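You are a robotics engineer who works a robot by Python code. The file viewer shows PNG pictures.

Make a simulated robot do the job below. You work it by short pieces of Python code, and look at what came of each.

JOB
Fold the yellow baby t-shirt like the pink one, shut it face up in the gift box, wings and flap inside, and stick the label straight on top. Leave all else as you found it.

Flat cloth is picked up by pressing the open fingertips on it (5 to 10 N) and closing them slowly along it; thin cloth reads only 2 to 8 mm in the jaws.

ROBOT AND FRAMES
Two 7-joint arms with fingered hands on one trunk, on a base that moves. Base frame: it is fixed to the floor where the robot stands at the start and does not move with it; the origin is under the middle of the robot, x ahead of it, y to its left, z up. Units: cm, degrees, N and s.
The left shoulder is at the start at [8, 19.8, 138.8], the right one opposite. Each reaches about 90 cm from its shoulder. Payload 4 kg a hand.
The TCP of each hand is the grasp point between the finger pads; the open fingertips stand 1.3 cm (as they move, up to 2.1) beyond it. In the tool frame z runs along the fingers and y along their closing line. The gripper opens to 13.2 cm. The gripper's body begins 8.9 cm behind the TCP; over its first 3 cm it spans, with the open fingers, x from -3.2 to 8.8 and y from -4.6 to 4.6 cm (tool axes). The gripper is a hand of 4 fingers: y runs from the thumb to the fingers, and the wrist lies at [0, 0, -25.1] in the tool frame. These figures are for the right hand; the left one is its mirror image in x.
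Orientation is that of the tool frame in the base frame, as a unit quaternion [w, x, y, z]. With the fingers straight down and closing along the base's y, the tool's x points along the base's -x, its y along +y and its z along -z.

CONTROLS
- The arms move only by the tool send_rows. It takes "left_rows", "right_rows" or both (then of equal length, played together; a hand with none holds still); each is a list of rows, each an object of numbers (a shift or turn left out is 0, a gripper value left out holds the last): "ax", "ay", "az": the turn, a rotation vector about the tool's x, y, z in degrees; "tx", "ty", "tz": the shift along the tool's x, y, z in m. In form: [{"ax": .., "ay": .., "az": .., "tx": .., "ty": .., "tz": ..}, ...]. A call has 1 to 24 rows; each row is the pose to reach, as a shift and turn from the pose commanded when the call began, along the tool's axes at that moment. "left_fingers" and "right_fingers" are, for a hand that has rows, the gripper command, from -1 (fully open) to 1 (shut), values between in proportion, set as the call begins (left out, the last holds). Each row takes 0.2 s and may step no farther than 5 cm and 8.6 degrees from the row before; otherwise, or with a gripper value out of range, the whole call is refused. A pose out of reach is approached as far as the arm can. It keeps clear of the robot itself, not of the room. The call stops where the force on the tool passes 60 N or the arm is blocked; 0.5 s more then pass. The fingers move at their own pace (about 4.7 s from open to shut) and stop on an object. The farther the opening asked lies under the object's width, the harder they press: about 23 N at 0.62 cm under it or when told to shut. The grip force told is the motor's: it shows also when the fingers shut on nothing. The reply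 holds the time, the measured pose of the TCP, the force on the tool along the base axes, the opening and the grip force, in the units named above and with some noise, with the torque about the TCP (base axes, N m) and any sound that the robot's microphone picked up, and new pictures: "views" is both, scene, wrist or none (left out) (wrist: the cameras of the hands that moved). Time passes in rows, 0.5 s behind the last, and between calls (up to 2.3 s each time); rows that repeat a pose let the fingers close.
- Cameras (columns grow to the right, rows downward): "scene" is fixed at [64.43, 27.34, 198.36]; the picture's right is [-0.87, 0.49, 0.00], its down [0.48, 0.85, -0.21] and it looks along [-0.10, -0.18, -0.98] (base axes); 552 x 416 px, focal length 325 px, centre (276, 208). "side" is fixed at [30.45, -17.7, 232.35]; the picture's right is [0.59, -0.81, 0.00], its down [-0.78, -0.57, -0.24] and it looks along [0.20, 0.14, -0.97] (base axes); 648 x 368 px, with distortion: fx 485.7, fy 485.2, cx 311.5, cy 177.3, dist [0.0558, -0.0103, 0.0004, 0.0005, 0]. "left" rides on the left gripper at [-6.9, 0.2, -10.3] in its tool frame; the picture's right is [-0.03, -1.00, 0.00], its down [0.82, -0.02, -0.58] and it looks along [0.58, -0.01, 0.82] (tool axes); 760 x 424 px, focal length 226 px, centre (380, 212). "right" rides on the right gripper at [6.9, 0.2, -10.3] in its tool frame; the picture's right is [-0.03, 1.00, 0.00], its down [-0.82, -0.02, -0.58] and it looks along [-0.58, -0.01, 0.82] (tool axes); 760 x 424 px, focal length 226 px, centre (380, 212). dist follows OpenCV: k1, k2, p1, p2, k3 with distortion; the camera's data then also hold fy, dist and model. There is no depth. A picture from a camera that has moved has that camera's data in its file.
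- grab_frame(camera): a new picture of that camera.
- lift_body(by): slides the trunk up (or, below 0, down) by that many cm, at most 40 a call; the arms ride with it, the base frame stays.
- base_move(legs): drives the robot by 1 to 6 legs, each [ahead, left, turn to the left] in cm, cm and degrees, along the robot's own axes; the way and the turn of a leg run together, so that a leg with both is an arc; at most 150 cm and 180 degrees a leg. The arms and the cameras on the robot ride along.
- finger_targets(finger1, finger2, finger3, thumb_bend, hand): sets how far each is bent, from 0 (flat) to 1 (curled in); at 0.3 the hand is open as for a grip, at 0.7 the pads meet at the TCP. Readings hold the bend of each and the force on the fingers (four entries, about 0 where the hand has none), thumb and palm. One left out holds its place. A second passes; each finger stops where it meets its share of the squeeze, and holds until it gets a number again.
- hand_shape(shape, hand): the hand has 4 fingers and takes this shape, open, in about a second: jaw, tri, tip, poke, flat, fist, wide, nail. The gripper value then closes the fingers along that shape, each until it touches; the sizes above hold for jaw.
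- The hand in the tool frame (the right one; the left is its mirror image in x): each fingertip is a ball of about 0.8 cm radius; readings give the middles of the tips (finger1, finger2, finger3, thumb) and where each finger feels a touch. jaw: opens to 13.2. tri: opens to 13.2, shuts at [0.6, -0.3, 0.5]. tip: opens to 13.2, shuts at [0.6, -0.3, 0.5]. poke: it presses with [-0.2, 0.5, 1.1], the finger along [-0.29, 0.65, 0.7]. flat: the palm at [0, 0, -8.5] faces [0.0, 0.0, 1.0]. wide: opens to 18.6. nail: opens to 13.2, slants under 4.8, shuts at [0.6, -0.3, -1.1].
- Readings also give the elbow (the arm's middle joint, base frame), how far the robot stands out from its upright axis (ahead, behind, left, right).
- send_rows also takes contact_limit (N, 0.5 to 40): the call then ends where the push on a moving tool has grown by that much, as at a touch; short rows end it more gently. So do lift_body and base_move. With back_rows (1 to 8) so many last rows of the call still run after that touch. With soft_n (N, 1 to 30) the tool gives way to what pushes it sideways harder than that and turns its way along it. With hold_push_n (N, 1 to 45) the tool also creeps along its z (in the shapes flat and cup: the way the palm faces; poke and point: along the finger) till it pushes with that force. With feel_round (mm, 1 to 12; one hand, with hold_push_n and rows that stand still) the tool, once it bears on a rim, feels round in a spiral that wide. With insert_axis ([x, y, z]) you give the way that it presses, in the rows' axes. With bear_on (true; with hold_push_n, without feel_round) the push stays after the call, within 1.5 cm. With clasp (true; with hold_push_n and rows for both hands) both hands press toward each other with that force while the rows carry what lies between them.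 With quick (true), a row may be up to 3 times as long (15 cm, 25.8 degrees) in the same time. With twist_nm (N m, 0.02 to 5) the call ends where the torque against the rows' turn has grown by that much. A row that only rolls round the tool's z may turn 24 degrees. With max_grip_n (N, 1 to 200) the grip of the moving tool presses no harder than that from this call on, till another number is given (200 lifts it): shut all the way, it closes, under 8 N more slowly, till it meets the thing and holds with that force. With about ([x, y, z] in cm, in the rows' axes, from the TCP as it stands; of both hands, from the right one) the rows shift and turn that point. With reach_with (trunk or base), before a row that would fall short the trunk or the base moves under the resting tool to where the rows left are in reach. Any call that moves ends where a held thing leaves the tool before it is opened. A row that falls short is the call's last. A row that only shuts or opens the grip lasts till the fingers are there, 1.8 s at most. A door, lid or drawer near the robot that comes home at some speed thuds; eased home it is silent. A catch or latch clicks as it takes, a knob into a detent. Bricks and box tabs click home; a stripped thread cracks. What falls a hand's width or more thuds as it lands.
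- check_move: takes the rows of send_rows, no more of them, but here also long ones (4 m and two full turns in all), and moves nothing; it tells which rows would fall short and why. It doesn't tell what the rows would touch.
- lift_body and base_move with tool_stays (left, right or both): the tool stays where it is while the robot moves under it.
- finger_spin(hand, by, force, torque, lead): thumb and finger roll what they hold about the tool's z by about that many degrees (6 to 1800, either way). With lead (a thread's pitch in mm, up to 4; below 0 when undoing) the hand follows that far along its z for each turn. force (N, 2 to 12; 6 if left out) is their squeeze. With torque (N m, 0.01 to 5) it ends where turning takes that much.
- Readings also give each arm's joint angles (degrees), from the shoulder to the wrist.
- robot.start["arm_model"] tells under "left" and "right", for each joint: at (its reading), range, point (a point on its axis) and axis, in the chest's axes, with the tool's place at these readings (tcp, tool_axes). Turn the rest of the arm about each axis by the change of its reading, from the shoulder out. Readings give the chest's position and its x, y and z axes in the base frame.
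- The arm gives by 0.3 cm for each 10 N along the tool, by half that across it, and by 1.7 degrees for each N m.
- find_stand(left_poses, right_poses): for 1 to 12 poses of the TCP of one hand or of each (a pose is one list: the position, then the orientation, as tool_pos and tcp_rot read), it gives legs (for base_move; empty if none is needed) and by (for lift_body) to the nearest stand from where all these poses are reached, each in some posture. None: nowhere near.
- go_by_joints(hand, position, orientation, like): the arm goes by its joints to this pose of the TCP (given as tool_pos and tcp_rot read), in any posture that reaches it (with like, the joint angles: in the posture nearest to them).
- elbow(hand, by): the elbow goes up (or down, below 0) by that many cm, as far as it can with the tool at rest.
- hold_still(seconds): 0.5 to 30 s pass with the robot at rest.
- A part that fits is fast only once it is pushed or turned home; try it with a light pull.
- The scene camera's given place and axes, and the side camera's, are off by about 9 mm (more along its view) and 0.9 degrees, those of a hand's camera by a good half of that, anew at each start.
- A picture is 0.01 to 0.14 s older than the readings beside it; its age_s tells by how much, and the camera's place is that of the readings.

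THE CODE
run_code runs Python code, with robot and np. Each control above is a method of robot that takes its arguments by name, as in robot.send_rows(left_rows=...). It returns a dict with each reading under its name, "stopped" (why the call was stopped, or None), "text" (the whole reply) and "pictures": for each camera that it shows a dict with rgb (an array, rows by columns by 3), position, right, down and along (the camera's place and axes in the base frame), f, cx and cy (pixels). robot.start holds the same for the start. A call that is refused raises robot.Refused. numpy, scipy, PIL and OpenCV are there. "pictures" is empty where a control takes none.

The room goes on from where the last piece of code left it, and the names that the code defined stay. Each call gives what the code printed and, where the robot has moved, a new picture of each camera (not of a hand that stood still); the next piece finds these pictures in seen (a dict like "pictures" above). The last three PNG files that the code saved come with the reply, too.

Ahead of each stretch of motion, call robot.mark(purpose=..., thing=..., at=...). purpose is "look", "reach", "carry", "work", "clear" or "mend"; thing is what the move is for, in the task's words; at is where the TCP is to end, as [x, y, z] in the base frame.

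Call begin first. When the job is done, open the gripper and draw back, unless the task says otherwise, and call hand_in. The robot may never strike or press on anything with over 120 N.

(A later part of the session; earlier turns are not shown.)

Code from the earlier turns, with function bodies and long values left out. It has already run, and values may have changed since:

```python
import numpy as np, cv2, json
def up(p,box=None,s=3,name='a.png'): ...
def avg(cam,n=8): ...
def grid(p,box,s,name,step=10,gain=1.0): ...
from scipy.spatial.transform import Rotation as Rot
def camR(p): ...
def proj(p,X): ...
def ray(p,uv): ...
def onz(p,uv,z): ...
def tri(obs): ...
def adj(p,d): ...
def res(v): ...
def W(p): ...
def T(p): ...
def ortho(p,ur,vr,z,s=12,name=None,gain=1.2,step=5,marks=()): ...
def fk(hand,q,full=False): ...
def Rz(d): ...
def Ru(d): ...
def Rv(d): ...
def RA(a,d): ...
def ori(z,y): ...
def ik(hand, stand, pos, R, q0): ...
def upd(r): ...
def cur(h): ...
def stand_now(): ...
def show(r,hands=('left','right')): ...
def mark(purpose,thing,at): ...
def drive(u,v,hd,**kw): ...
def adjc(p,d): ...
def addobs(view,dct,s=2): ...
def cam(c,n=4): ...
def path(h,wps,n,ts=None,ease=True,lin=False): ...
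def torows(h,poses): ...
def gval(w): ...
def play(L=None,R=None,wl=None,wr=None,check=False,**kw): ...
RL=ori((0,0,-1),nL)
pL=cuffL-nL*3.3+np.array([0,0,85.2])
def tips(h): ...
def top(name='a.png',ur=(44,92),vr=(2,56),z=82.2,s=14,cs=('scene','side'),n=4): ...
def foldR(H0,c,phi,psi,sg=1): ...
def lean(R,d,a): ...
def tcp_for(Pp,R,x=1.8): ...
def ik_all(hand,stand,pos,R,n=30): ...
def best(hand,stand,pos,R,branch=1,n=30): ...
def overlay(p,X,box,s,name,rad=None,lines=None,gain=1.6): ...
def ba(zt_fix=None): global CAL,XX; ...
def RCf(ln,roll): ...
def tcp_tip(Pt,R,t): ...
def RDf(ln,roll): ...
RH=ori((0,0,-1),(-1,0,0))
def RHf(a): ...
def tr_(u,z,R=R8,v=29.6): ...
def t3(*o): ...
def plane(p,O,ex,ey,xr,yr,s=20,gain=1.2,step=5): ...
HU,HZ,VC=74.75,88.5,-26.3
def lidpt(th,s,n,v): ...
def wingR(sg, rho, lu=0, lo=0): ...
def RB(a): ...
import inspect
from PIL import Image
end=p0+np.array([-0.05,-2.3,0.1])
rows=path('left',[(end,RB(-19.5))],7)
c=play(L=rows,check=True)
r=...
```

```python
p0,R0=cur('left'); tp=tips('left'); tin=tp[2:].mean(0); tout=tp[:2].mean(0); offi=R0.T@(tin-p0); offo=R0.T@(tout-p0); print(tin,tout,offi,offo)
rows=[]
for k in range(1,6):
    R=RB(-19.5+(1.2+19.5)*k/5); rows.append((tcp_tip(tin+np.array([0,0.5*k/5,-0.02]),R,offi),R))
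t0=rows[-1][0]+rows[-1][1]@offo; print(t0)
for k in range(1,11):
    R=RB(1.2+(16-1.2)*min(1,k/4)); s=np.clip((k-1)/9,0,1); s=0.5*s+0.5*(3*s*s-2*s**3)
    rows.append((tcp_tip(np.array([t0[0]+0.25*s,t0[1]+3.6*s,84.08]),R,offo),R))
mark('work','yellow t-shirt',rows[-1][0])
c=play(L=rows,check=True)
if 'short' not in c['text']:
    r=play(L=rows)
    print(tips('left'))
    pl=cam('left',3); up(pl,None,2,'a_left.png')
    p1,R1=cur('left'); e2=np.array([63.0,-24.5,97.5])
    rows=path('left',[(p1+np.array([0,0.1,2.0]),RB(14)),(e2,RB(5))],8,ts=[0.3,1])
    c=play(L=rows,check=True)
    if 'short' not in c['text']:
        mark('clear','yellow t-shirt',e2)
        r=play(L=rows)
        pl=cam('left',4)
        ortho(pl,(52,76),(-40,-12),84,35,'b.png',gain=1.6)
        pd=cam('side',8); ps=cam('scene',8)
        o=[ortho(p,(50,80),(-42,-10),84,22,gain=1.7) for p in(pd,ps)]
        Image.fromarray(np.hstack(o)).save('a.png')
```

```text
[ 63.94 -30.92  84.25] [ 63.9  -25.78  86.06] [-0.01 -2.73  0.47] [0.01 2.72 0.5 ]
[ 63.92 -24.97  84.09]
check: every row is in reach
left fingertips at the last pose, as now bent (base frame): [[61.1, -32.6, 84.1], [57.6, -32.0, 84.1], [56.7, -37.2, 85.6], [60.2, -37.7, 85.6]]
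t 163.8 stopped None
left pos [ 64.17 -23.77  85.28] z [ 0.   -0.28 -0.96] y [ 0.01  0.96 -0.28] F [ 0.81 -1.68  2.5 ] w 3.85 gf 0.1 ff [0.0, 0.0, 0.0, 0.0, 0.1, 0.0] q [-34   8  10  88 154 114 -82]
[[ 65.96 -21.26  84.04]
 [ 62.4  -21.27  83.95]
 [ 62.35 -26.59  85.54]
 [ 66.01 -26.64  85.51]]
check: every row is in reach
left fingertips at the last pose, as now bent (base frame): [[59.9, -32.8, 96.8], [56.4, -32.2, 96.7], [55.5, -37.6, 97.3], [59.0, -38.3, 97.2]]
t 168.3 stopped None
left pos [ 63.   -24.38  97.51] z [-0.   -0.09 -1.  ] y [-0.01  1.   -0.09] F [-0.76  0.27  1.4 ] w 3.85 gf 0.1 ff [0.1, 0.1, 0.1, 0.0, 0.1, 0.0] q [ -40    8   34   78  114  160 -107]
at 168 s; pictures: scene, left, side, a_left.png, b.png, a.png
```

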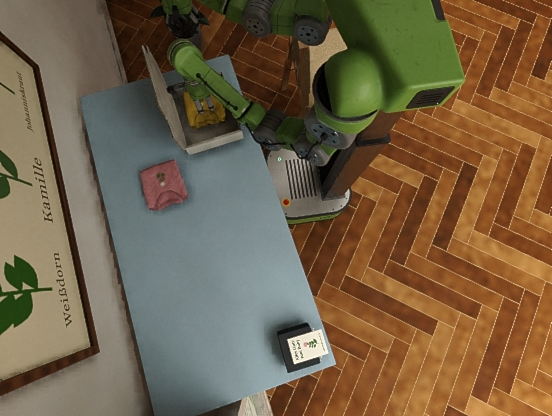

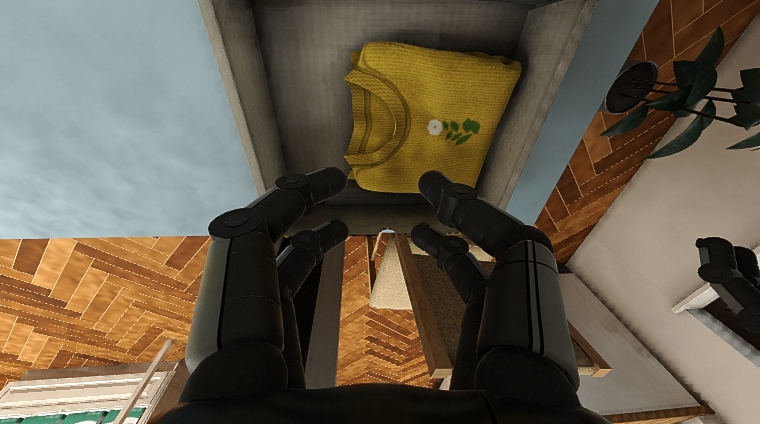

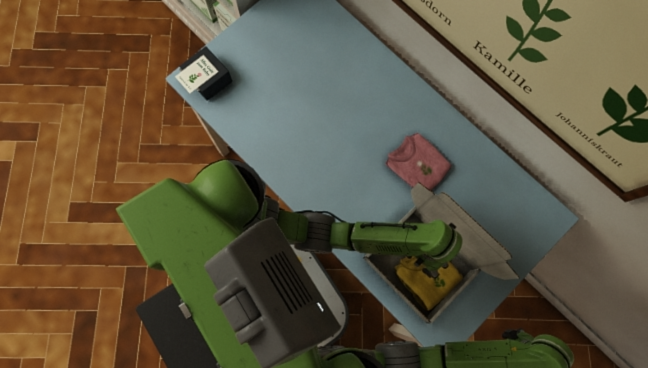

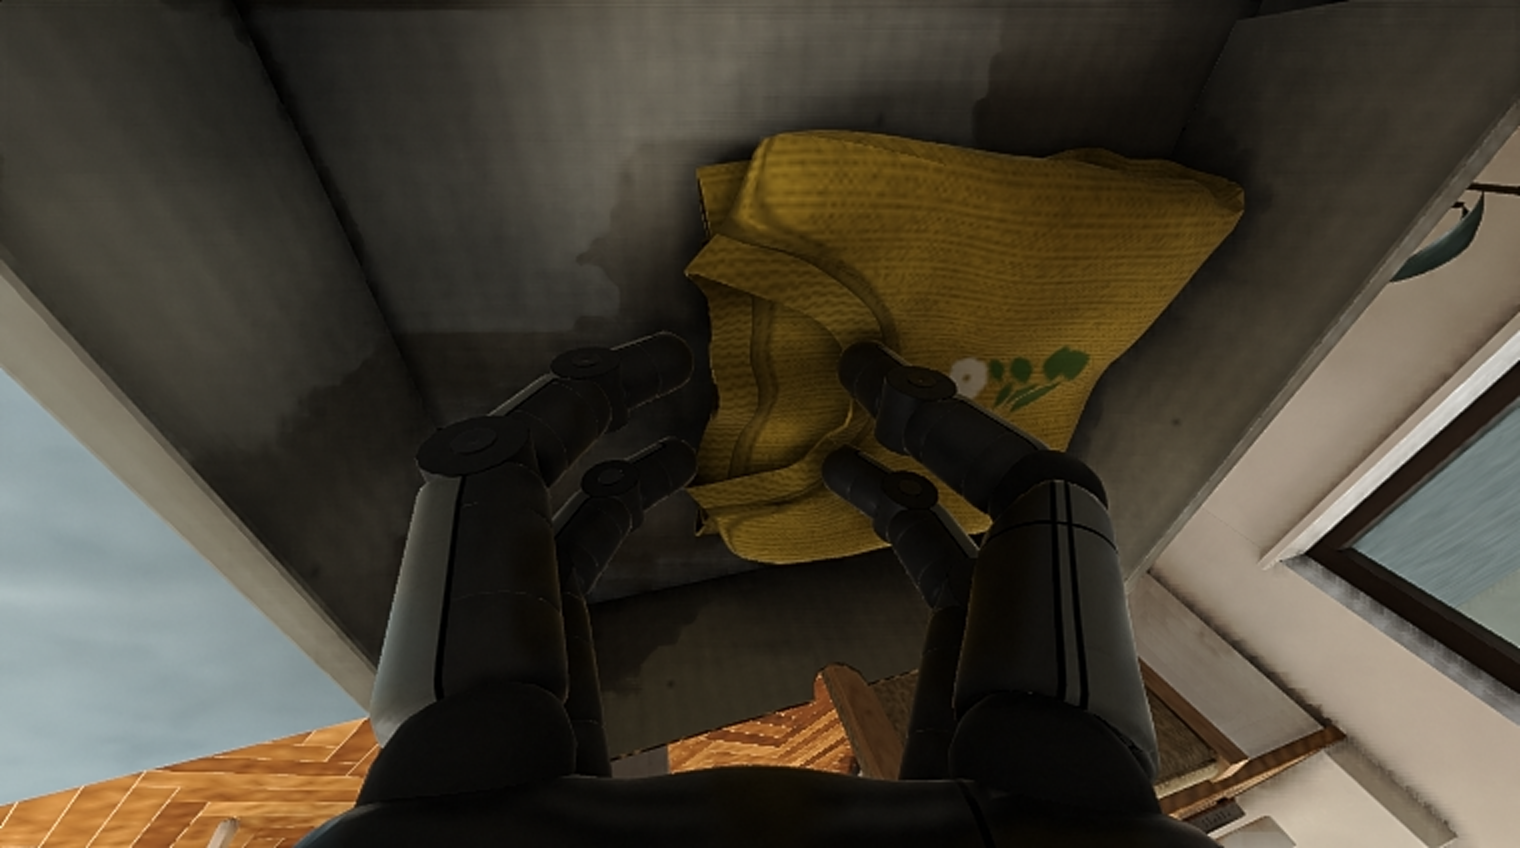

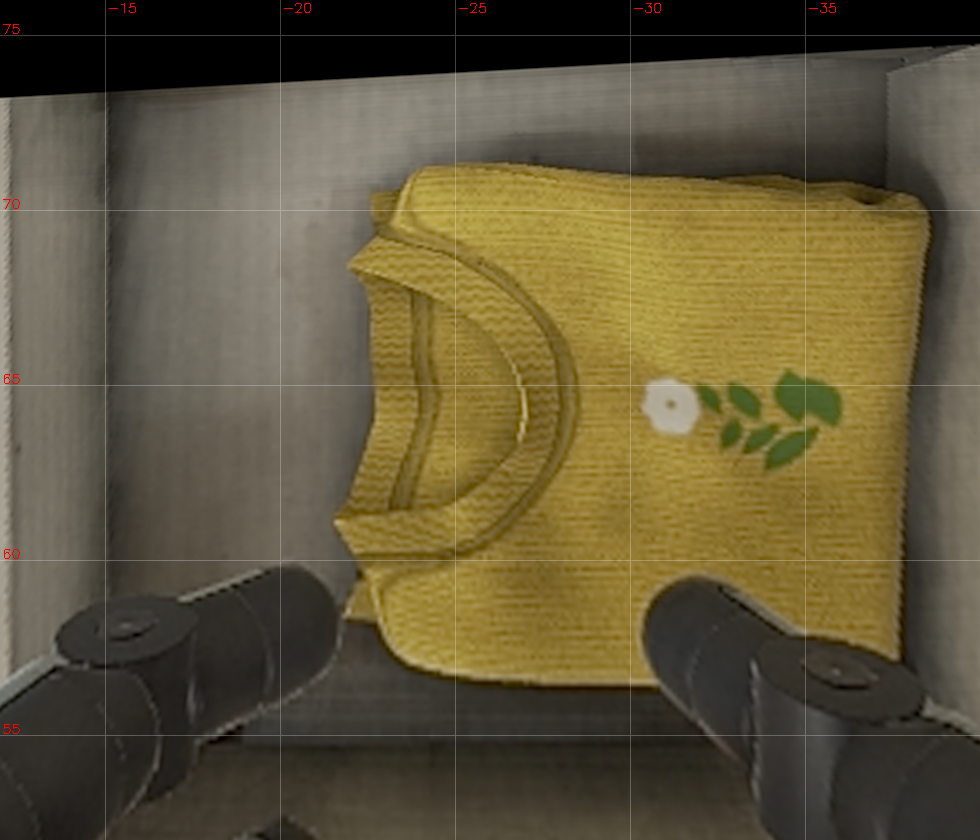

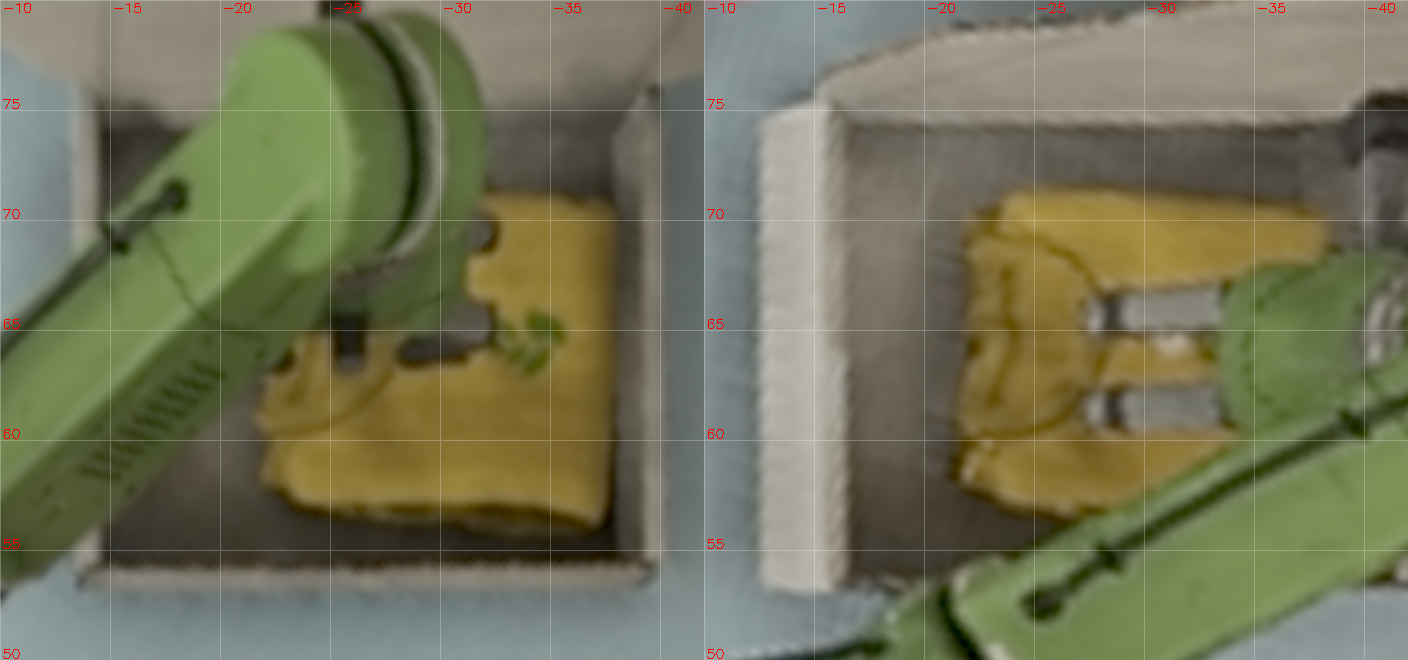

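```python
pA=np.array([63.9,-28.0,84.45]); RA_=RB(3.7)
rows=path('left',[(pA+np.array([0,0,3.0]),RA_),(pA,RA_)],9,ts=[0.65,1])
zs=[r_[0][2] for r_ in rows]; print(np.round(zs,2))
for k in range(1,9):
    s=k/8; s=0.5*s+0.5*(3*s*s-2*s**3); rows.append((pA+np.array([0.2*s,3.3*s,0]),RA_))
mark('mend','yellow t-shirt',rows[-1][0])
c=play(L=rows,check=True)
if 'short' not in c['text']:
    r=play(L=rows)
    print(tips('left'))
    pl=cam('left',3); up(pl,None,2,'a_left.png')
    ortho(pl,(52,76),(-40,-12),84,35,'b.png',gain=1.6)
    pd=cam('side',8); ps=cam('scene',8)
    o=[ortho(p,(50,80),(-42,-10),84,22,gain=1.7) for p in(pd,ps)]
    Image.fromarray(np.hstack(o)).save('a.png')
```

```text
[96.22 94.45 92.4  90.3  88.4  86.89 85.78 84.99 84.45]
check: every row is in reach
left fingertips at the last pose, as now bent (base frame): [[61.0, -33.3, 83.8], [57.5, -32.7, 83.7], [56.5, -38.1, 84.1], [60.0, -38.8, 84.1]]
t 172.2 stopped None
left pos [ 64.14 -24.84  84.62] z [ 0.   -0.07 -1.  ] y [ 0.    1.   -0.07] F [ 1.04 -2.96  5.1 ] w 3.77 gf 0.1 ff [0.1, 0.1, 0.0, 0.1, 0.0, 0.1] q [-40  13  17  72 140 122 -81]
[[ 65.96 -22.17  83.93]
 [ 62.25 -22.04  83.95]
 [ 62.33 -27.66  84.28]
 [ 66.03 -27.65  84.24]]
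at 172 s; pictures: scene, left, side, a_left.png, b.png, a.png
```

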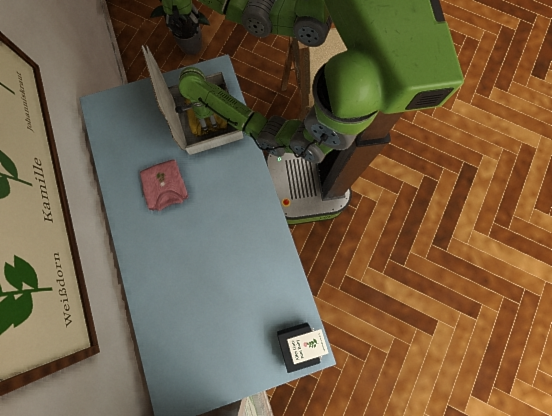

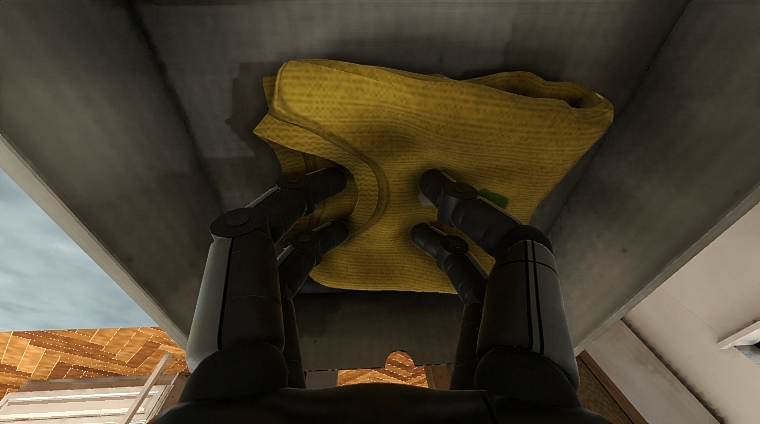

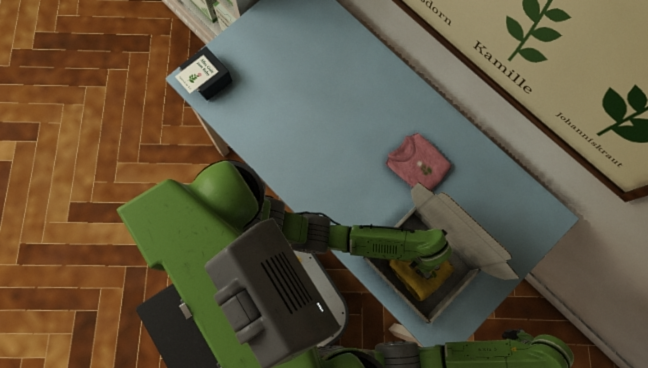

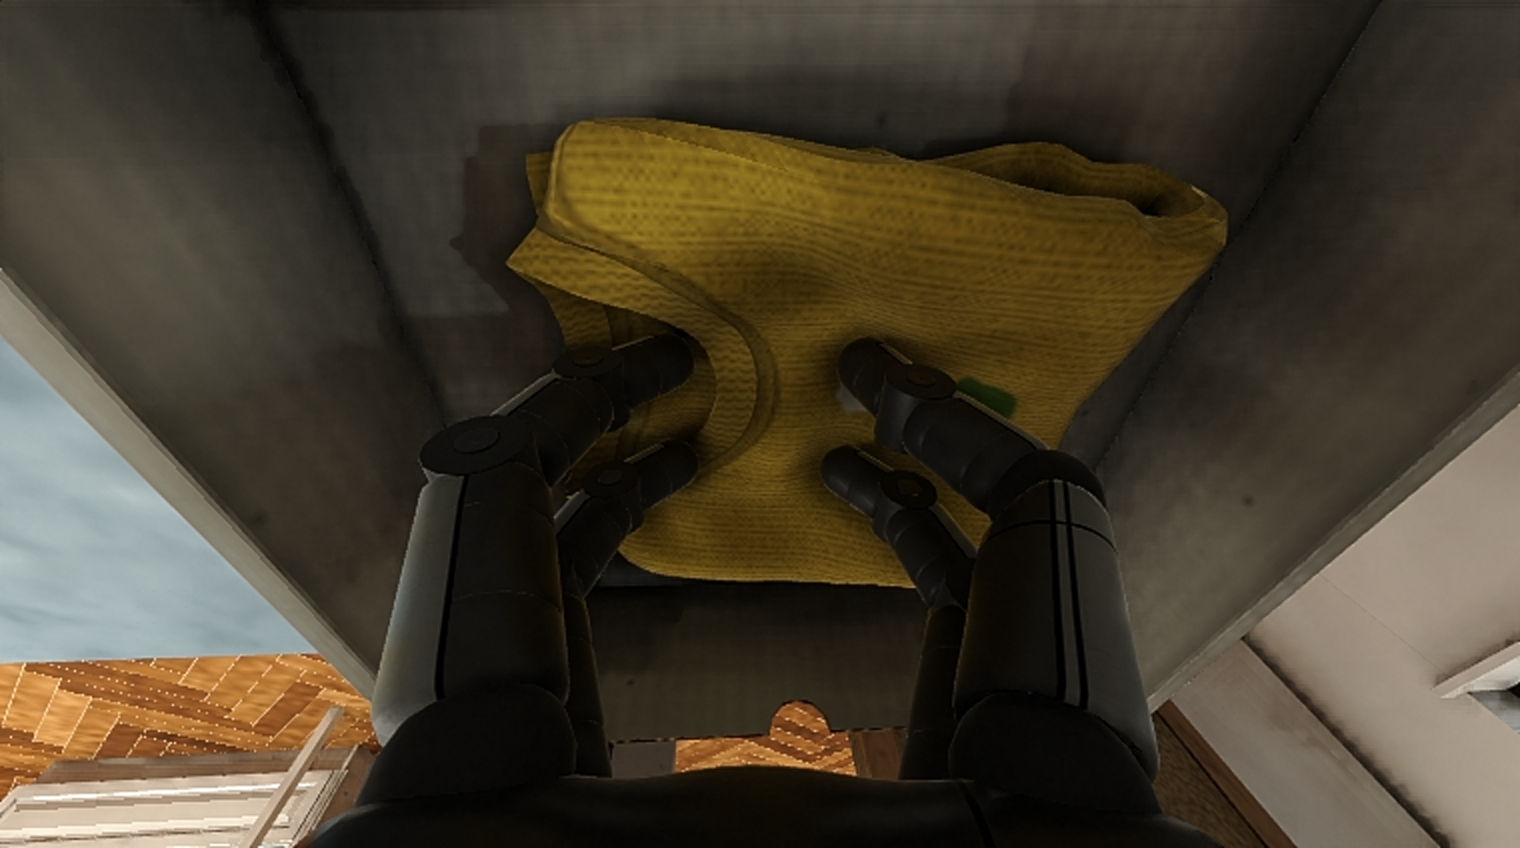

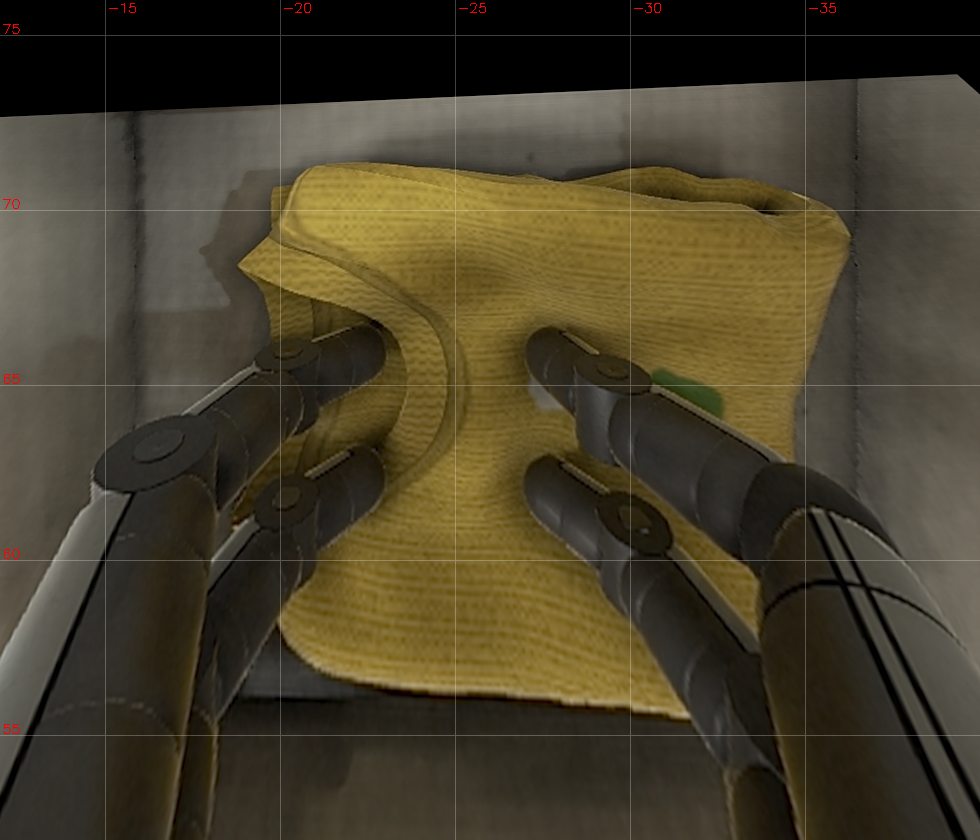

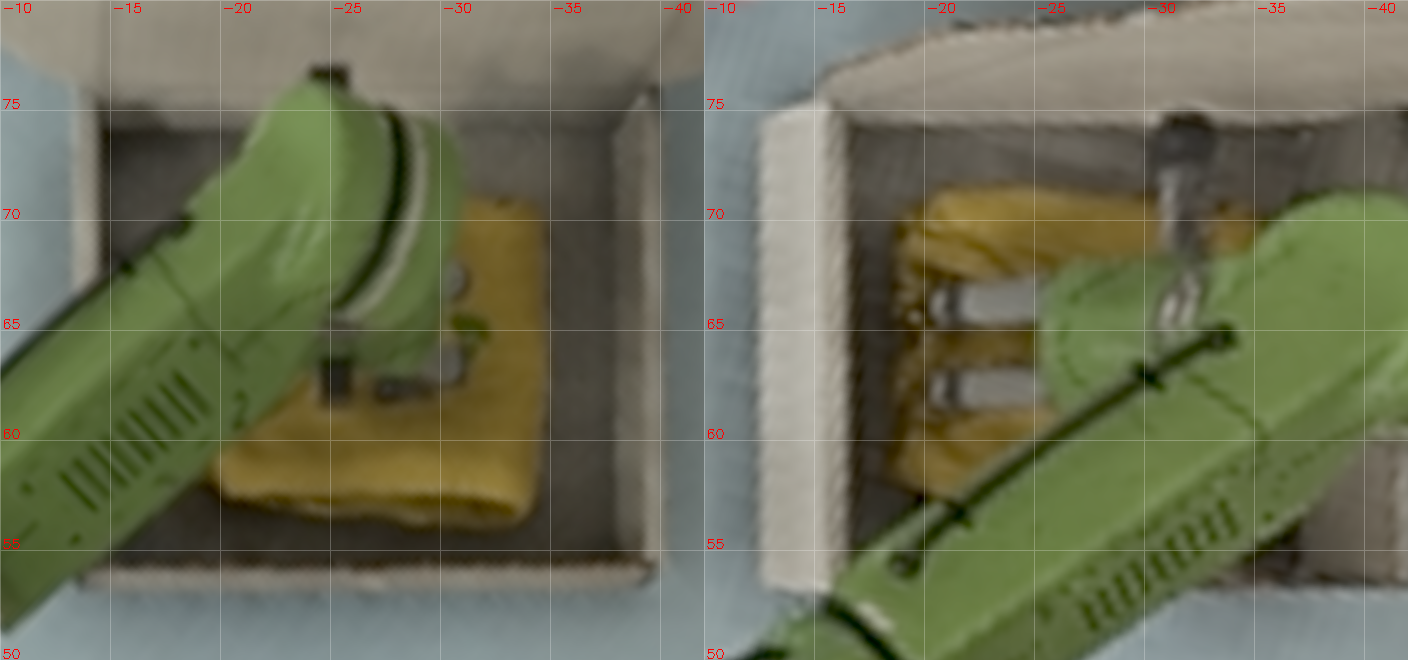

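```python
st=stand_now(); print(st)
for h in('left','right'):
    print(h,[ (np.round(j['range']).tolist()) for j in robot.start['arm_model'][h]['joints']] if 'joints' in robot.start['arm_model'][h] else robot.start['arm_model'][h])
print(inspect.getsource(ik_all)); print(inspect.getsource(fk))
VW={1:-14.6,-1:-38.0}
def fork(sg,g,lam,rad=3.0,z=104.0,rho=None,lu=0):
    rho=g if rho is None else rho
    R=Rz(sg*rho)@lean(lean(RH,(0,sg),lam),(-1,0),lu)
    d=Rz(sg*g)@np.array([0,sg,0.])
    c=np.array([HU,VW[sg],z])+rad*d
    return tcp_tip(c,R,(0,0,0.47)),R
for cz in (142.5,136.5):
  for lam in(20,30,45):
    print('chest',cz,'lam',lam)
    for g in(0,30,60,90,110):
        o=[]
        for h,sg in(('left',1),('right',-1)):
            p,R=fork(sg,g,lam); b=best(h,(st[0],st[1],st[2],cz),p,R)
            o.append(None if b is None else (b[0],b[1].tolist(),b[3].tolist()))
        print('  ',g,o)
```

```text
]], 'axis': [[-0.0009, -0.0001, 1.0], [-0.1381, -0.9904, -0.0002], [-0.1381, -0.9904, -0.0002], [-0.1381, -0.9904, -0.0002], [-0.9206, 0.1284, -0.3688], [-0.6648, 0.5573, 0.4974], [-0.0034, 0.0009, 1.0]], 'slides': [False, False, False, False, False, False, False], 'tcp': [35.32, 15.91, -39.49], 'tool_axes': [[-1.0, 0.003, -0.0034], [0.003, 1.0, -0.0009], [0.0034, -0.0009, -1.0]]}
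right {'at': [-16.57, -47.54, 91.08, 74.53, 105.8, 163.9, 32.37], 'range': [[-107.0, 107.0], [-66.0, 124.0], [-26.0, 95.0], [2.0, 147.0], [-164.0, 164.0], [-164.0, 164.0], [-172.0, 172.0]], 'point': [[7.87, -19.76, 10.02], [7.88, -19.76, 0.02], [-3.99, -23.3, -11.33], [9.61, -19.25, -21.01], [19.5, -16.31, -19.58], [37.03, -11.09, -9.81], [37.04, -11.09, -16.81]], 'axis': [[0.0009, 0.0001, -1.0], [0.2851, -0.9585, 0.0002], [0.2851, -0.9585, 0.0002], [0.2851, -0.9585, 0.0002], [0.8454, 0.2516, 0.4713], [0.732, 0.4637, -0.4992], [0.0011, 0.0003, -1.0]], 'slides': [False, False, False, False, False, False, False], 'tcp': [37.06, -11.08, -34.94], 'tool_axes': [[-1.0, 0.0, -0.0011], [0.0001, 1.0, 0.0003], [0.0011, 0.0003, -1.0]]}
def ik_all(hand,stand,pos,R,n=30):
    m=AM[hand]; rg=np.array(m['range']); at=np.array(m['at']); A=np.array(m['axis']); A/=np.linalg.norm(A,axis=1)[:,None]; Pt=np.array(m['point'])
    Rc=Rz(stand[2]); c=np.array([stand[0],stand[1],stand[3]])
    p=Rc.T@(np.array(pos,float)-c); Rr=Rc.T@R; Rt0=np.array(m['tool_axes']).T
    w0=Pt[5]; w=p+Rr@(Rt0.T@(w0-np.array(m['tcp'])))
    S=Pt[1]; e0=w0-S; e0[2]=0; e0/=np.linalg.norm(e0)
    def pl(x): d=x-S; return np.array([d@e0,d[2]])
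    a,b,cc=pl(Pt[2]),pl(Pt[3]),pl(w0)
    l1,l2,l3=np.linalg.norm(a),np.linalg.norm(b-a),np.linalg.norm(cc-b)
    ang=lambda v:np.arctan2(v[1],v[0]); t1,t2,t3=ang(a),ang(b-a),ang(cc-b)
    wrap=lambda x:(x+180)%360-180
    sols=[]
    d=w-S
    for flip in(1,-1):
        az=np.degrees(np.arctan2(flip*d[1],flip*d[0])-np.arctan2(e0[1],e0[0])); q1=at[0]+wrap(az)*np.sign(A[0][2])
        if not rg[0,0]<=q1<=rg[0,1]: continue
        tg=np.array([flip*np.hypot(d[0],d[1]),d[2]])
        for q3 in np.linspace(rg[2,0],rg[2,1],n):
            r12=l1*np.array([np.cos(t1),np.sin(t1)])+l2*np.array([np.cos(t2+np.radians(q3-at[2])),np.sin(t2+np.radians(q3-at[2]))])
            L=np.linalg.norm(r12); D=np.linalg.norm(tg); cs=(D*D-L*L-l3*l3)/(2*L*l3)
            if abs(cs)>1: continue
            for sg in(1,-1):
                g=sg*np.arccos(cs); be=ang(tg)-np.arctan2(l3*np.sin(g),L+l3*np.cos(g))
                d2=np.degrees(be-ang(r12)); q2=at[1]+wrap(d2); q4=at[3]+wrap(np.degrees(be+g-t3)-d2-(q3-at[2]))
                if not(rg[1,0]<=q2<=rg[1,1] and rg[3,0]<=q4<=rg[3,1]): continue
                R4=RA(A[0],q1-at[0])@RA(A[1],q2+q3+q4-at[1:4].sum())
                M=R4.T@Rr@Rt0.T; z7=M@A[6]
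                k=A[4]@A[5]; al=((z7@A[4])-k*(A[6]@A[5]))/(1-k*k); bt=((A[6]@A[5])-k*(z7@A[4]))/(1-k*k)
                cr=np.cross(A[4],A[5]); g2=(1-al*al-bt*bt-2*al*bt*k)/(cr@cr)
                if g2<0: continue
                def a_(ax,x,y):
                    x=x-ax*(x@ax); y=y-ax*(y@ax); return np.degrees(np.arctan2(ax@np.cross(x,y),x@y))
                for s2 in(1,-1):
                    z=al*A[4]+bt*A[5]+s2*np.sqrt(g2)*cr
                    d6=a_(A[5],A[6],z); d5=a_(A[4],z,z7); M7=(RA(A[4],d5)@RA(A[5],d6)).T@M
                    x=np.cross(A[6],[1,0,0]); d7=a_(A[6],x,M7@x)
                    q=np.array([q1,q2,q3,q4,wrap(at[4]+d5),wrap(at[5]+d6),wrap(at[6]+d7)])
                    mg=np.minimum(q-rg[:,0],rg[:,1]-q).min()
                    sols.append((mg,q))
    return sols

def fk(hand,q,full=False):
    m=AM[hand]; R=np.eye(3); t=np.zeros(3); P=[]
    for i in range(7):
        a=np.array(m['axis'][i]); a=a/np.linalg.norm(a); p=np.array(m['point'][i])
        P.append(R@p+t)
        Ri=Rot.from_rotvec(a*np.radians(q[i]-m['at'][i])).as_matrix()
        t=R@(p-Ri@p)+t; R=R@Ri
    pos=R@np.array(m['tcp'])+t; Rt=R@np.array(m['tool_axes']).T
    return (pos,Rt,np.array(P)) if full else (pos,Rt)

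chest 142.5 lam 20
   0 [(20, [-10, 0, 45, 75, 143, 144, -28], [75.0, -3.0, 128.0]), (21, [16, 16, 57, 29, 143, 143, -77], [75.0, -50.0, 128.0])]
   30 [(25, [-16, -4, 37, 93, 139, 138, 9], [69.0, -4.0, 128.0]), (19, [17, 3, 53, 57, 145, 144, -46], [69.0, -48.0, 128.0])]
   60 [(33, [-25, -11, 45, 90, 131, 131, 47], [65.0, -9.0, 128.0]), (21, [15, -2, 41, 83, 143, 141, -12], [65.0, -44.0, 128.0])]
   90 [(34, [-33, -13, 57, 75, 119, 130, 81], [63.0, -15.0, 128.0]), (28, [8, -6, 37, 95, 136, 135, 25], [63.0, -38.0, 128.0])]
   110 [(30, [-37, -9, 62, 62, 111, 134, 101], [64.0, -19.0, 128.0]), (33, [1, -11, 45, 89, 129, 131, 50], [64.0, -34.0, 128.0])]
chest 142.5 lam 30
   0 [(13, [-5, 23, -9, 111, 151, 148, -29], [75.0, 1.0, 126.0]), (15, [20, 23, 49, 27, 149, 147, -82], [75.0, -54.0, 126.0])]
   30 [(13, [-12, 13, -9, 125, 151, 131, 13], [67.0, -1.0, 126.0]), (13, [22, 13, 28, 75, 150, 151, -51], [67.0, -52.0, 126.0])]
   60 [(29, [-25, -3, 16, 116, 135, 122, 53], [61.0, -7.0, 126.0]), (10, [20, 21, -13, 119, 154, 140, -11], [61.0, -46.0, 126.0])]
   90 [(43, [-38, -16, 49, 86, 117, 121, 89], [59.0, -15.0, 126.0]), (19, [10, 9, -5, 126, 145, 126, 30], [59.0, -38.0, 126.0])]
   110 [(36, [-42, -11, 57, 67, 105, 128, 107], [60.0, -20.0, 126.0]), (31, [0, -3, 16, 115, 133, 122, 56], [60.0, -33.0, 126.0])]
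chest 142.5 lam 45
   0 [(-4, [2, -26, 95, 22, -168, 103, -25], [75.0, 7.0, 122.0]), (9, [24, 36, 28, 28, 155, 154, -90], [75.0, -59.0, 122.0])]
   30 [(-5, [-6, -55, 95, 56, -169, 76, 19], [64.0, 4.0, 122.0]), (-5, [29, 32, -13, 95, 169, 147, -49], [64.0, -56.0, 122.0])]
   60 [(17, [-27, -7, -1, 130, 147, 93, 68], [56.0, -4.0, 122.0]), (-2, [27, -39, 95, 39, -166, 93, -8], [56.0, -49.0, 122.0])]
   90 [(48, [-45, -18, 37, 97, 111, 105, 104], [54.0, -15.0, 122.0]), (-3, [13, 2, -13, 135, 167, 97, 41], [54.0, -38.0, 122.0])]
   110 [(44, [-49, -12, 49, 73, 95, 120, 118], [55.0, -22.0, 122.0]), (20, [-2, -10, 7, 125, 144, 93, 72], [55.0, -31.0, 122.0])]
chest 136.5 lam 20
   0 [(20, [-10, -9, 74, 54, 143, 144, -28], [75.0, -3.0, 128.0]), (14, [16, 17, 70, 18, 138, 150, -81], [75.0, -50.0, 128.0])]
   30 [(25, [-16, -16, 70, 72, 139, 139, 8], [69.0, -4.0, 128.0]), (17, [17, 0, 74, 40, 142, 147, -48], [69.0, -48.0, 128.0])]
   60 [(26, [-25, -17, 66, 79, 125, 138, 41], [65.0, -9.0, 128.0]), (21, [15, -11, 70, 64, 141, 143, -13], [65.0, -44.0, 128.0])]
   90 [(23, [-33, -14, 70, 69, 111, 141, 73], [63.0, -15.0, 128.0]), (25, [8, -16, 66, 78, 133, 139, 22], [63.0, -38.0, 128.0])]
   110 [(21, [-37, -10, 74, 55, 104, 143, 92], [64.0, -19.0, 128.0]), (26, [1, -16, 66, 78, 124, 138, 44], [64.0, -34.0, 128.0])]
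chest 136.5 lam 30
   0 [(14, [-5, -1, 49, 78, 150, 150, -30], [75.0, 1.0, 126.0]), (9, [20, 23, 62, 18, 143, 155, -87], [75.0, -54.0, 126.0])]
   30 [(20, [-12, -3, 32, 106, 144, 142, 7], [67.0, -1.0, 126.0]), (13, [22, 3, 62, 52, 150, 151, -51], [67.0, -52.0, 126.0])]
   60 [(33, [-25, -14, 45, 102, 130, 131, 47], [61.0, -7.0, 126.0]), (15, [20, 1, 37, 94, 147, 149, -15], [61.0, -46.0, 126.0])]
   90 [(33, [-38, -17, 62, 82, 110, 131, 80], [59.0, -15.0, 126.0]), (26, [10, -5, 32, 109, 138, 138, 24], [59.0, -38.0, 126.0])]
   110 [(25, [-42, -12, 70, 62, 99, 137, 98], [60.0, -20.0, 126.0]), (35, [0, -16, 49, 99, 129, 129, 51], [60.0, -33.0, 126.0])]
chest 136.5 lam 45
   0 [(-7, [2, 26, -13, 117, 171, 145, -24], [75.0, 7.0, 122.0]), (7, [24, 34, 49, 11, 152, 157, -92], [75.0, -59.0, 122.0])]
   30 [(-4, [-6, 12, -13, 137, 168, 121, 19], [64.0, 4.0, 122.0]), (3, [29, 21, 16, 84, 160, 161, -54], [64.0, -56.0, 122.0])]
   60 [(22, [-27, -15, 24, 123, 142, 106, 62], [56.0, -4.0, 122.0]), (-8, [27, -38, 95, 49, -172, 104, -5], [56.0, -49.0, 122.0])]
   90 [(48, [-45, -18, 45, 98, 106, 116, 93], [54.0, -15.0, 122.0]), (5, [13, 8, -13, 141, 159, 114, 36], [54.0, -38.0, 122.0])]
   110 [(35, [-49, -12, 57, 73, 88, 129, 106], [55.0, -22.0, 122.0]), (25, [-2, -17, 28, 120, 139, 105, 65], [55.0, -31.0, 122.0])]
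at 172 s; pictures: none, as the robot has not moved
```

```python
def handsph(h,p,R,w):
    S=[];lab=[]
    for sx in(1,-1):
        for sy in(1,-1):
            a=np.array([1.8*sx,sy*(w/2+0.8),0.47]); b=np.array([1.8*sx,sy*(4.7+0.21*w),-4.0]); c=np.array([1.8*sx,sy*3.7,-9.0])
            for t in np.linspace(0,1,7): S.append([*(a+(b-a)*t),0.8+0.25*t]); lab.append(('tip' if t==0 else 'fin',sx,sy))
            for t in np.linspace(0.2,1,5): S.append([*(b+(c-b)*t),1.05]); lab.append(('prox',sx,sy))
    for z in(-10.4,-13,-16,-19,-22):
        for x in(-2,0,2):
            for y in(-3.1,0,3.1): S.append([x,y,z,1.5]); lab.append(('palm',x,y))
    cx=6.9 if h=='right' else -6.9
    S.append([cx,0,-10.5,2.0]); lab.append(('cam',0,0)); S.append([cx*0.65,0,-11,1.3]); lab.append(('cam',0,0))
    S=np.array(S); return p+S[:,:3]@R.T,S[:,3],lab
from matplotlib.path import Path as MP
def polyd(X,O,ex,ey,poly):
    n=np.cross(ex,ey); d=X-O; q=np.stack([d@ex,d@ey],1); dn=d@n; poly=np.array(poly,float)
    ins=MP(poly).contains_points(q); dm=np.full(len(X),1e9)
    for i in range(len(poly)):
        a,b=poly[i],poly[(i+1)%len(poly)]; t=np.clip((q-a)@(b-a)/((b-a)@(b-a)),0,1); dm=np.minimum(dm,np.linalg.norm(q-a-t[:,None]*(b-a),axis=1))
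    dm[ins]=0; return np.hypot(dm,dn)
BOX=dict(du=0.,dv=0.)
def panels(th=90,gl=0,gr=0,ph=0):
    t=np.radians(th); s=np.array([-np.cos(t),0,np.sin(t)]); n=np.array([-np.sin(t),0,-np.cos(t)]); ev=np.array([0,1.,0]); D=np.array([BOX['du'],BOX['dv'],0])
    H=np.array([HU,0,HZ])+D; P={}
    P['lid']=(H,s,ev,[(0,-38),(20.8,-38),(20.8,-14.6),(0,-14.6)],0.15)
    for k,sg,g in(('wl',1,gl),('wr',-1,gr)):
        g=np.radians(g); P[k]=(H+ev*VW[sg],s,sg*ev*np.cos(g)+n*np.sin(g),[(1,0),(6.5,5.4),(18.8,5.4),(20.6,2),(20.6,0)],0.15)
    f=np.radians(ph); P['flap']=(H+20.8*s,s*np.cos(f)+n*np.sin(f),ev,[(0,-37.6),(5.8,-37.6),(5.8,-15.1),(0,-15.1)],0.15)
    eu=np.array([1.,0,0]); ez=np.array([0,0,1.])
    for k,v in(('sl',-13.83),('sr',-38.78)): P[k]=(np.array([0,v,0.])+D,eu,ez,[(53.8,82),(74.4,82),(74.4,88.03),(53.8,88.03)],0.48)
    for k,u in(('fw',53.5),('bw',74.75)): P[k]=(np.array([u,0,0.])+D,ev,ez,[(-39,82),(-13.6,82),(-13.6,88.35),(-39,88.35)],0.15)
    P['table']=(np.array([0,0,82.05]),eu,ev,[(48,-50.6),(105,-50.6),(105,73.8),(48,73.8)],0)
    return P
def clear(h,p,R,w,skip=(),**k):
    X,rad,lab=handsph(h,p,R,w); out={}
    for nm,(O,ex,ey,poly,t) in panels(**k).items():
        if nm in skip: continue
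        d=polyd(X,O,ex,ey,poly)-rad-t; i=d.argmin(); out[nm]=(round(float(d[i]),2),lab[i])
    return out
def minclear(h,rows,w,skip=(),**k):
    for i,(p,R) in enumerate(rows):
        o=clear(h,p,R,w,skip,**k); s=sorted(o.items(),key=lambda x:x[1][0])[:2]; print(i,np.round(p,1),s)
pL,RL=fork(1,0,20,3.0,104.0); pR,RR_=fork(-1,0,20,3.0,104.0); print(pL,pR)
p0,R0=cur('left')
Lrows=path('left',[(p0+np.array([-0.1,0.1,3.0]),R0),((63.3,-22.5,94),lean(Rz(25)@RB(0),(-0.5,1),10)),((64.5,-12.5,104),lean(Rz(70)@RB(0),(-0.3,1),18)),((72.5,-6.3,109),RL),((74.75,-8.3,107.8),RL),(pL,RL)],24,ts=[0.1,0.3,0.55,0.77,0.87,1])
minclear('left',Lrows,3.8,skip=('table',))
Rrows=path('right',[((69.5,-49.8,106),lean(Rz(10)@RH,(0,-1),0)),((74.0,-46.5,108.7),RR_),((74.75,-44.3,107.8),RR_),(pR,RR_)],24,ts=[0.5,0.77,0.87,1])
print(cur('right')[1], RH)
```

```text
Traceback (most recent call last):
  File "code72", line 14, in <module>
    from matplotlib.path import Path as MP
ModuleNotFoundError: No module named 'matplotlib'
at 172 s; pictures: none, as the robot has not moved
```

```python
def polyd(X,O,ex,ey,poly):
    n=np.cross(ex,ey); d=X-O; q=np.stack([d@ex,d@ey],1); dn=d@n; c=np.array(poly,np.float32).reshape(-1,1,2)
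    dm=np.array([max(0,-cv2.pointPolygonTest(c,(float(a),float(b)),True)) for a,b in q]); return np.hypot(dm,dn)
BOX=dict(du=0.,dv=0.)
def panels(th=90,gl=0,gr=0,ph=0):
    t=np.radians(th); s=np.array([-np.cos(t),0,np.sin(t)]); n=np.array([-np.sin(t),0,-np.cos(t)]); ev=np.array([0,1.,0]); D=np.array([BOX['du'],BOX['dv'],0])
    H=np.array([HU,0,HZ])+D; P={}
    P['lid']=(H,s,ev,[(0,-38),(20.8,-38),(20.8,-14.6),(0,-14.6)],0.15)
    for k,sg,g in(('wl',1,gl),('wr',-1,gr)):
        g=np.radians(g); P[k]=(H+ev*VW[sg],s,sg*ev*np.cos(g)+n*np.sin(g),[(1,0),(6.5,5.4),(18.8,5.4),(20.6,2),(20.6,0)],0.15)
    f=np.radians(ph); P['flap']=(H+20.8*s,s*np.cos(f)+n*np.sin(f),ev,[(0,-37.6),(5.8,-37.6),(5.8,-15.1),(0,-15.1)],0.15)
    eu=np.array([1.,0,0]); ez=np.array([0,0,1.])
    for k,v in(('sl',-13.83),('sr',-38.78)): P[k]=(np.array([0,v,0.])+D,eu,ez,[(53.8,82),(74.4,82),(74.4,88.03),(53.8,88.03)],0.48)
    for k,u in(('fw',53.5),('bw',74.75)): P[k]=(np.array([u,0,0.])+D,ev,ez,[(-39,82),(-13.6,82),(-13.6,88.35),(-39,88.35)],0.15)
    P['table']=(np.array([0,0,82.05]),eu,ev,[(48,-50.6),(105,-50.6),(105,73.8),(48,73.8)],0)
    return P
def clear(h,p,R,w,skip=(),**k):
    X,rad,lab=handsph(h,p,R,w); out={}
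    for nm,(O,ex,ey,poly,t) in panels(**k).items():
        if nm in skip: continue
        d=polyd(X,O,ex,ey,poly)-rad-t; i=d.argmin(); out[nm]=(round(float(d[i]),2),lab[i])
    return out
def minclear(h,rows,w,skip=(),**k):
    for i,(p,R) in enumerate(rows):
        o=clear(h,p,R,w,skip,**k); s=sorted(o.items(),key=lambda x:x[1][0])[:2]; print(i,np.round(p,1),s)
def steps(h,rows):
    p,R=cur(h); a=[];b=[]
    for q,S in rows:
        a.append(np.linalg.norm(q-p)); b.append(np.degrees(Rot.from_matrix(R.T@S).magnitude())); p,R=q,S
    return round(max(a),2),round(max(b),2)
pL,RL=fork(1,0,20,3.0,104.0); pR,RR_=fork(-1,0,20,3.0,104.0); print(pL,pR)
p0,R0=cur('left')
print(Rz(90)@RB(0), RH)
Lrows=path('left',[(p0+np.array([-0.1,0.1,3.0]),R0),((63.3,-22.5,94),lean(Rz(25)@RB(0),(-0.5,1),10)),((64.5,-12.5,104),lean(Rz(70)@RB(0),(-0.3,1),18)),((72.5,-6.3,109),RL),((74.75,-8.3,107.8),RL),(pL,RL)],24,ts=[0.1,0.3,0.55,0.77,0.87,1])
minclear('left',Lrows,3.8,skip=('table',)); print(steps('left',Lrows))
Rrows=path('right',[((69.5,-49.8,106),lean(Rz(10)@RH,(0,-1),0)),((74.0,-46.5,108.7),RR_),((74.75,-44.3,107.8),RR_),(pR,RR_)],24,ts=[0.5,0.77,0.87,1])
print(cur('right')[1])
minclear('right',Rrows,3.2,skip=('table',)); print(steps('right',Rrows))
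c=play(L=Lrows,R=Rrows,check=True)
```

```text
[ 74.75 -11.44 104.44] [ 74.75 -41.16 104.44]
[[ 0. -1.  0.]
 [-1.  0.  0.]
 [ 0.  0. -1.]] [[-0. -1.  0.]
 [-1.  0.  0.]
 [-0.  0. -1.]]
0 [ 64.1 -24.8  85.3] [('lid', (1.57, ('cam', 0, 0))), ('sl', (3.79, ('fin', 1, 1)))]
1 [ 64.1 -24.8  86.2] [('lid', (1.58, ('cam', 0, 0))), ('sl', (3.98, ('fin', 1, 1)))]
2 [ 64.1 -24.8  87.1] [('lid', (1.62, ('cam', 0, 0))), ('sl', (4.33, ('fin', 1, 1)))]
3 [ 64.  -24.7  88.2] [('lid', (1.74, ('cam', 0, 0))), ('sl', (4.79, ('fin', -1, 1)))]
4 [ 63.9 -24.5  89.4] [('lid', (2.0, ('cam', 0, 0))), ('sl', (5.27, ('fin', -1, 1)))]
5 [ 63.7 -24.2  90.7] [('lid', (2.41, ('cam', 0, 0))), ('sl', (5.67, ('fin', -1, 1)))]
6 [ 63.5 -23.6  92.2] [('lid', (3.01, ('cam', 0, 0))), ('wl', (5.55, ('cam', 0, 0)))]
7 [ 63.3 -22.6  93.9] [('lid', (3.8, ('cam', 0, 0))), ('wl', (4.77, ('cam', 0, 0)))]
8 [ 63.1 -21.2  95.7] [('lid', (4.71, ('cam', 0, 0))), ('wl', (4.76, ('cam', 0, 0)))]
9 [ 63.  -19.3  97.8] [('wl', (5.63, ('cam', 0, 0))), ('lid', (5.93, ('cam', 0, 0)))]
10 [ 63.1 -17.2  99.9] [('lid', (5.5, ('fin', -1, -1))), ('wl', (6.29, ('fin', -1, -1)))]
11 [ 63.5 -14.8 102. ] [('lid', (4.75, ('fin', -1, -1))), ('wl', (4.75, ('fin', -1, -1)))]
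12 [ 64.6 -12.4 104.1] [('wl', (3.59, ('fin', -1, -1))), ('lid', (4.62, ('fin', -1, -1)))]
13 [ 66.1 -10.1 105.9] [('wl', (2.91, ('fin', -1, -1))), ('lid', (4.04, ('fin', 1, -1)))]
14 [ 68.1  -8.2 107.4] [('wl', (2.56, ('fin', 1, -1))), ('lid', (4.67, ('fin', 1, -1)))]
15 [ 70.1  -6.8 108.5] [('wl', (1.59, ('tip', 1, -1))), ('lid', (5.22, ('tip', 1, -1)))]
16 [ 71.9  -6.3 109. ] [('wl', (1.19, ('tip', 1, -1))), ('lid', (5.51, ('tip', 1, -1)))]
17 [ 73.3  -6.6 108.9] [('wl', (1.34, ('tip', 1, -1))), ('lid', (5.34, ('tip', 1, -1)))]
18 [ 74.3  -7.5 108.4] [('wl', (1.53, ('tip', 1, -1))), ('lid', (4.76, ('tip', 1, -1)))]
19 [ 74.8  -8.5 107.6] [('wl', (1.66, ('tip', 1, 1))), ('lid', (3.99, ('tip', 1, 1)))]
20 [ 75.   -9.5 106.7] [('wl', (1.48, ('tip', 1, 1))), ('lid', (3.15, ('tip', 1, 1)))]
21 [ 75.  -10.2 105.9] [('wl', (1.51, ('tip', 1, 1))), ('lid', (2.57, ('tip', 1, 1)))]
22 [ 74.9 -10.9 105.1] [('wl', (1.62, ('tip', -1, 1))), ('lid', (2.22, ('tip', 1, 1)))]
23 [ 74.8 -11.4 104.4] [('wl', (1.75, ('tip', 1, 1))), ('lid', (2.05, ('tip', 1, 1)))]
(np.float64(3.34), np.float64(9.88))
[[-0.3  -0.95 -0.  ]
 [-0.95  0.3   0.  ]
 [-0.    0.   -1.  ]]
0 [ 61.4 -53.6  98.1] [('wr', (11.43, ('fin', -1, -1))), ('sr', (14.44, ('tip', -1, 1)))]
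1 [ 61.8 -53.4  98.6] [('wr', (10.83, ('fin', -1, -1))), ('sr', (14.6, ('tip', -1, 1)))]
2 [ 62.4 -53.2  99.1] [('wr', (10.12, ('fin', -1, -1))), ('lid', (14.74, ('palm', -2, -3.1)))]
3 [ 63.  -52.9  99.7] [('wr', (9.31, ('fin', -1, -1))), ('lid', (13.99, ('palm', -2, -3.1)))]
4 [ 63.6 -52.6 100.4] [('wr', (8.42, ('fin', -1, -1))), ('lid', (13.16, ('fin', -1, -1)))]
5 [ 64.3 -52.2 101.1] [('wr', (7.47, ('fin', -1, -1))), ('lid', (12.26, ('fin', -1, -1)))]
6 [ 65.1 -51.9 101.9] [('wr', (6.49, ('fin', -1, -1))), ('lid', (11.33, ('fin', -1, -1)))]
7 [ 65.9 -51.5 102.7] [('wr', (5.51, ('fin', -1, -1))), ('lid', (10.42, ('fin', -1, -1)))]
8 [ 66.7 -51.1 103.5] [('wr', (4.56, ('fin', -1, -1))), ('lid', (9.57, ('fin', -1, -1)))]
9 [ 67.6 -50.7 104.3] [('wr', (3.75, ('fin', -1, -1))), ('lid', (8.82, ('fin', -1, -1)))]
10 [ 68.5 -50.2 105.2] [('wr', (3.3, ('fin', -1, -1))), ('lid', (8.24, ('fin', -1, -1)))]
11 [ 69.5 -49.8 106. ] [('wr', (3.12, ('fin', -1, -1))), ('lid', (7.93, ('fin', -1, -1)))]
12 [ 70.5 -49.3 106.8] [('wr', (2.94, ('fin', -1, -1))), ('lid', (7.95, ('fin', -1, -1)))]
13 [ 71.4 -48.9 107.6] [('wr', (2.56, ('fin', -1, -1))), ('lid', (7.81, ('fin', -1, -1)))]
14 [ 72.3 -48.3 108.2] [('wr', (2.03, ('tip', -1, -1))), ('lid', (7.31, ('tip', -1, -1)))]
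15 [ 73.1 -47.6 108.5] [('wr', (1.79, ('tip', -1, -1))), ('lid', (6.77, ('tip', -1, -1)))]
16 [ 73.8 -46.8 108.7] [('wr', (1.69, ('tip', -1, -1))), ('lid', (6.17, ('tip', -1, -1)))]
17 [ 74.3 -46.  108.6] [('wr', (1.59, ('tip', -1, -1))), ('lid', (5.46, ('tip', -1, -1)))]
18 [ 74.6 -45.  108.2] [('wr', (1.48, ('tip', -1, -1))), ('lid', (4.68, ('tip', -1, -1)))]
19 [ 74.8 -44.1 107.6] [('wr', (1.42, ('tip', -1, 1))), ('lid', (3.89, ('tip', -1, 1)))]
20 [ 74.8 -43.2 106.8] [('wr', (1.36, ('tip', -1, 1))), ('lid', (3.12, ('tip', -1, 1)))]
21 [ 74.8 -42.4 106. ] [('wr', (1.37, ('tip', -1, 1))), ('lid', (2.51, ('tip', -1, 1)))]
22 [ 74.8 -41.7 105.1] [('wr', (1.41, ('tip', 1, 1))), ('lid', (2.07, ('tip', -1, 1)))]
23 [ 74.8 -41.2 104.4] [('wr', (1.45, ('tip', 1, 1))), ('lid', (1.78, ('tip', -1, 1)))]
(np.float64(1.36), np.float64(5.14))
check: every row is in reach
left fingertips at the last pose, as now bent (base frame): [[69.2, -22.5, 103.3], [68.5, -25.9, 104.5], [73.9, -26.9, 104.5], [74.6, -23.5, 103.2]]
right fingertips at the last pose, as now bent (base frame): [[63.6, -54.8, 103.3], [64.3, -51.5, 104.5], [69.0, -52.3, 104.5], [68.4, -55.8, 103.3]]
at 172 s; pictures: scene, side
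```

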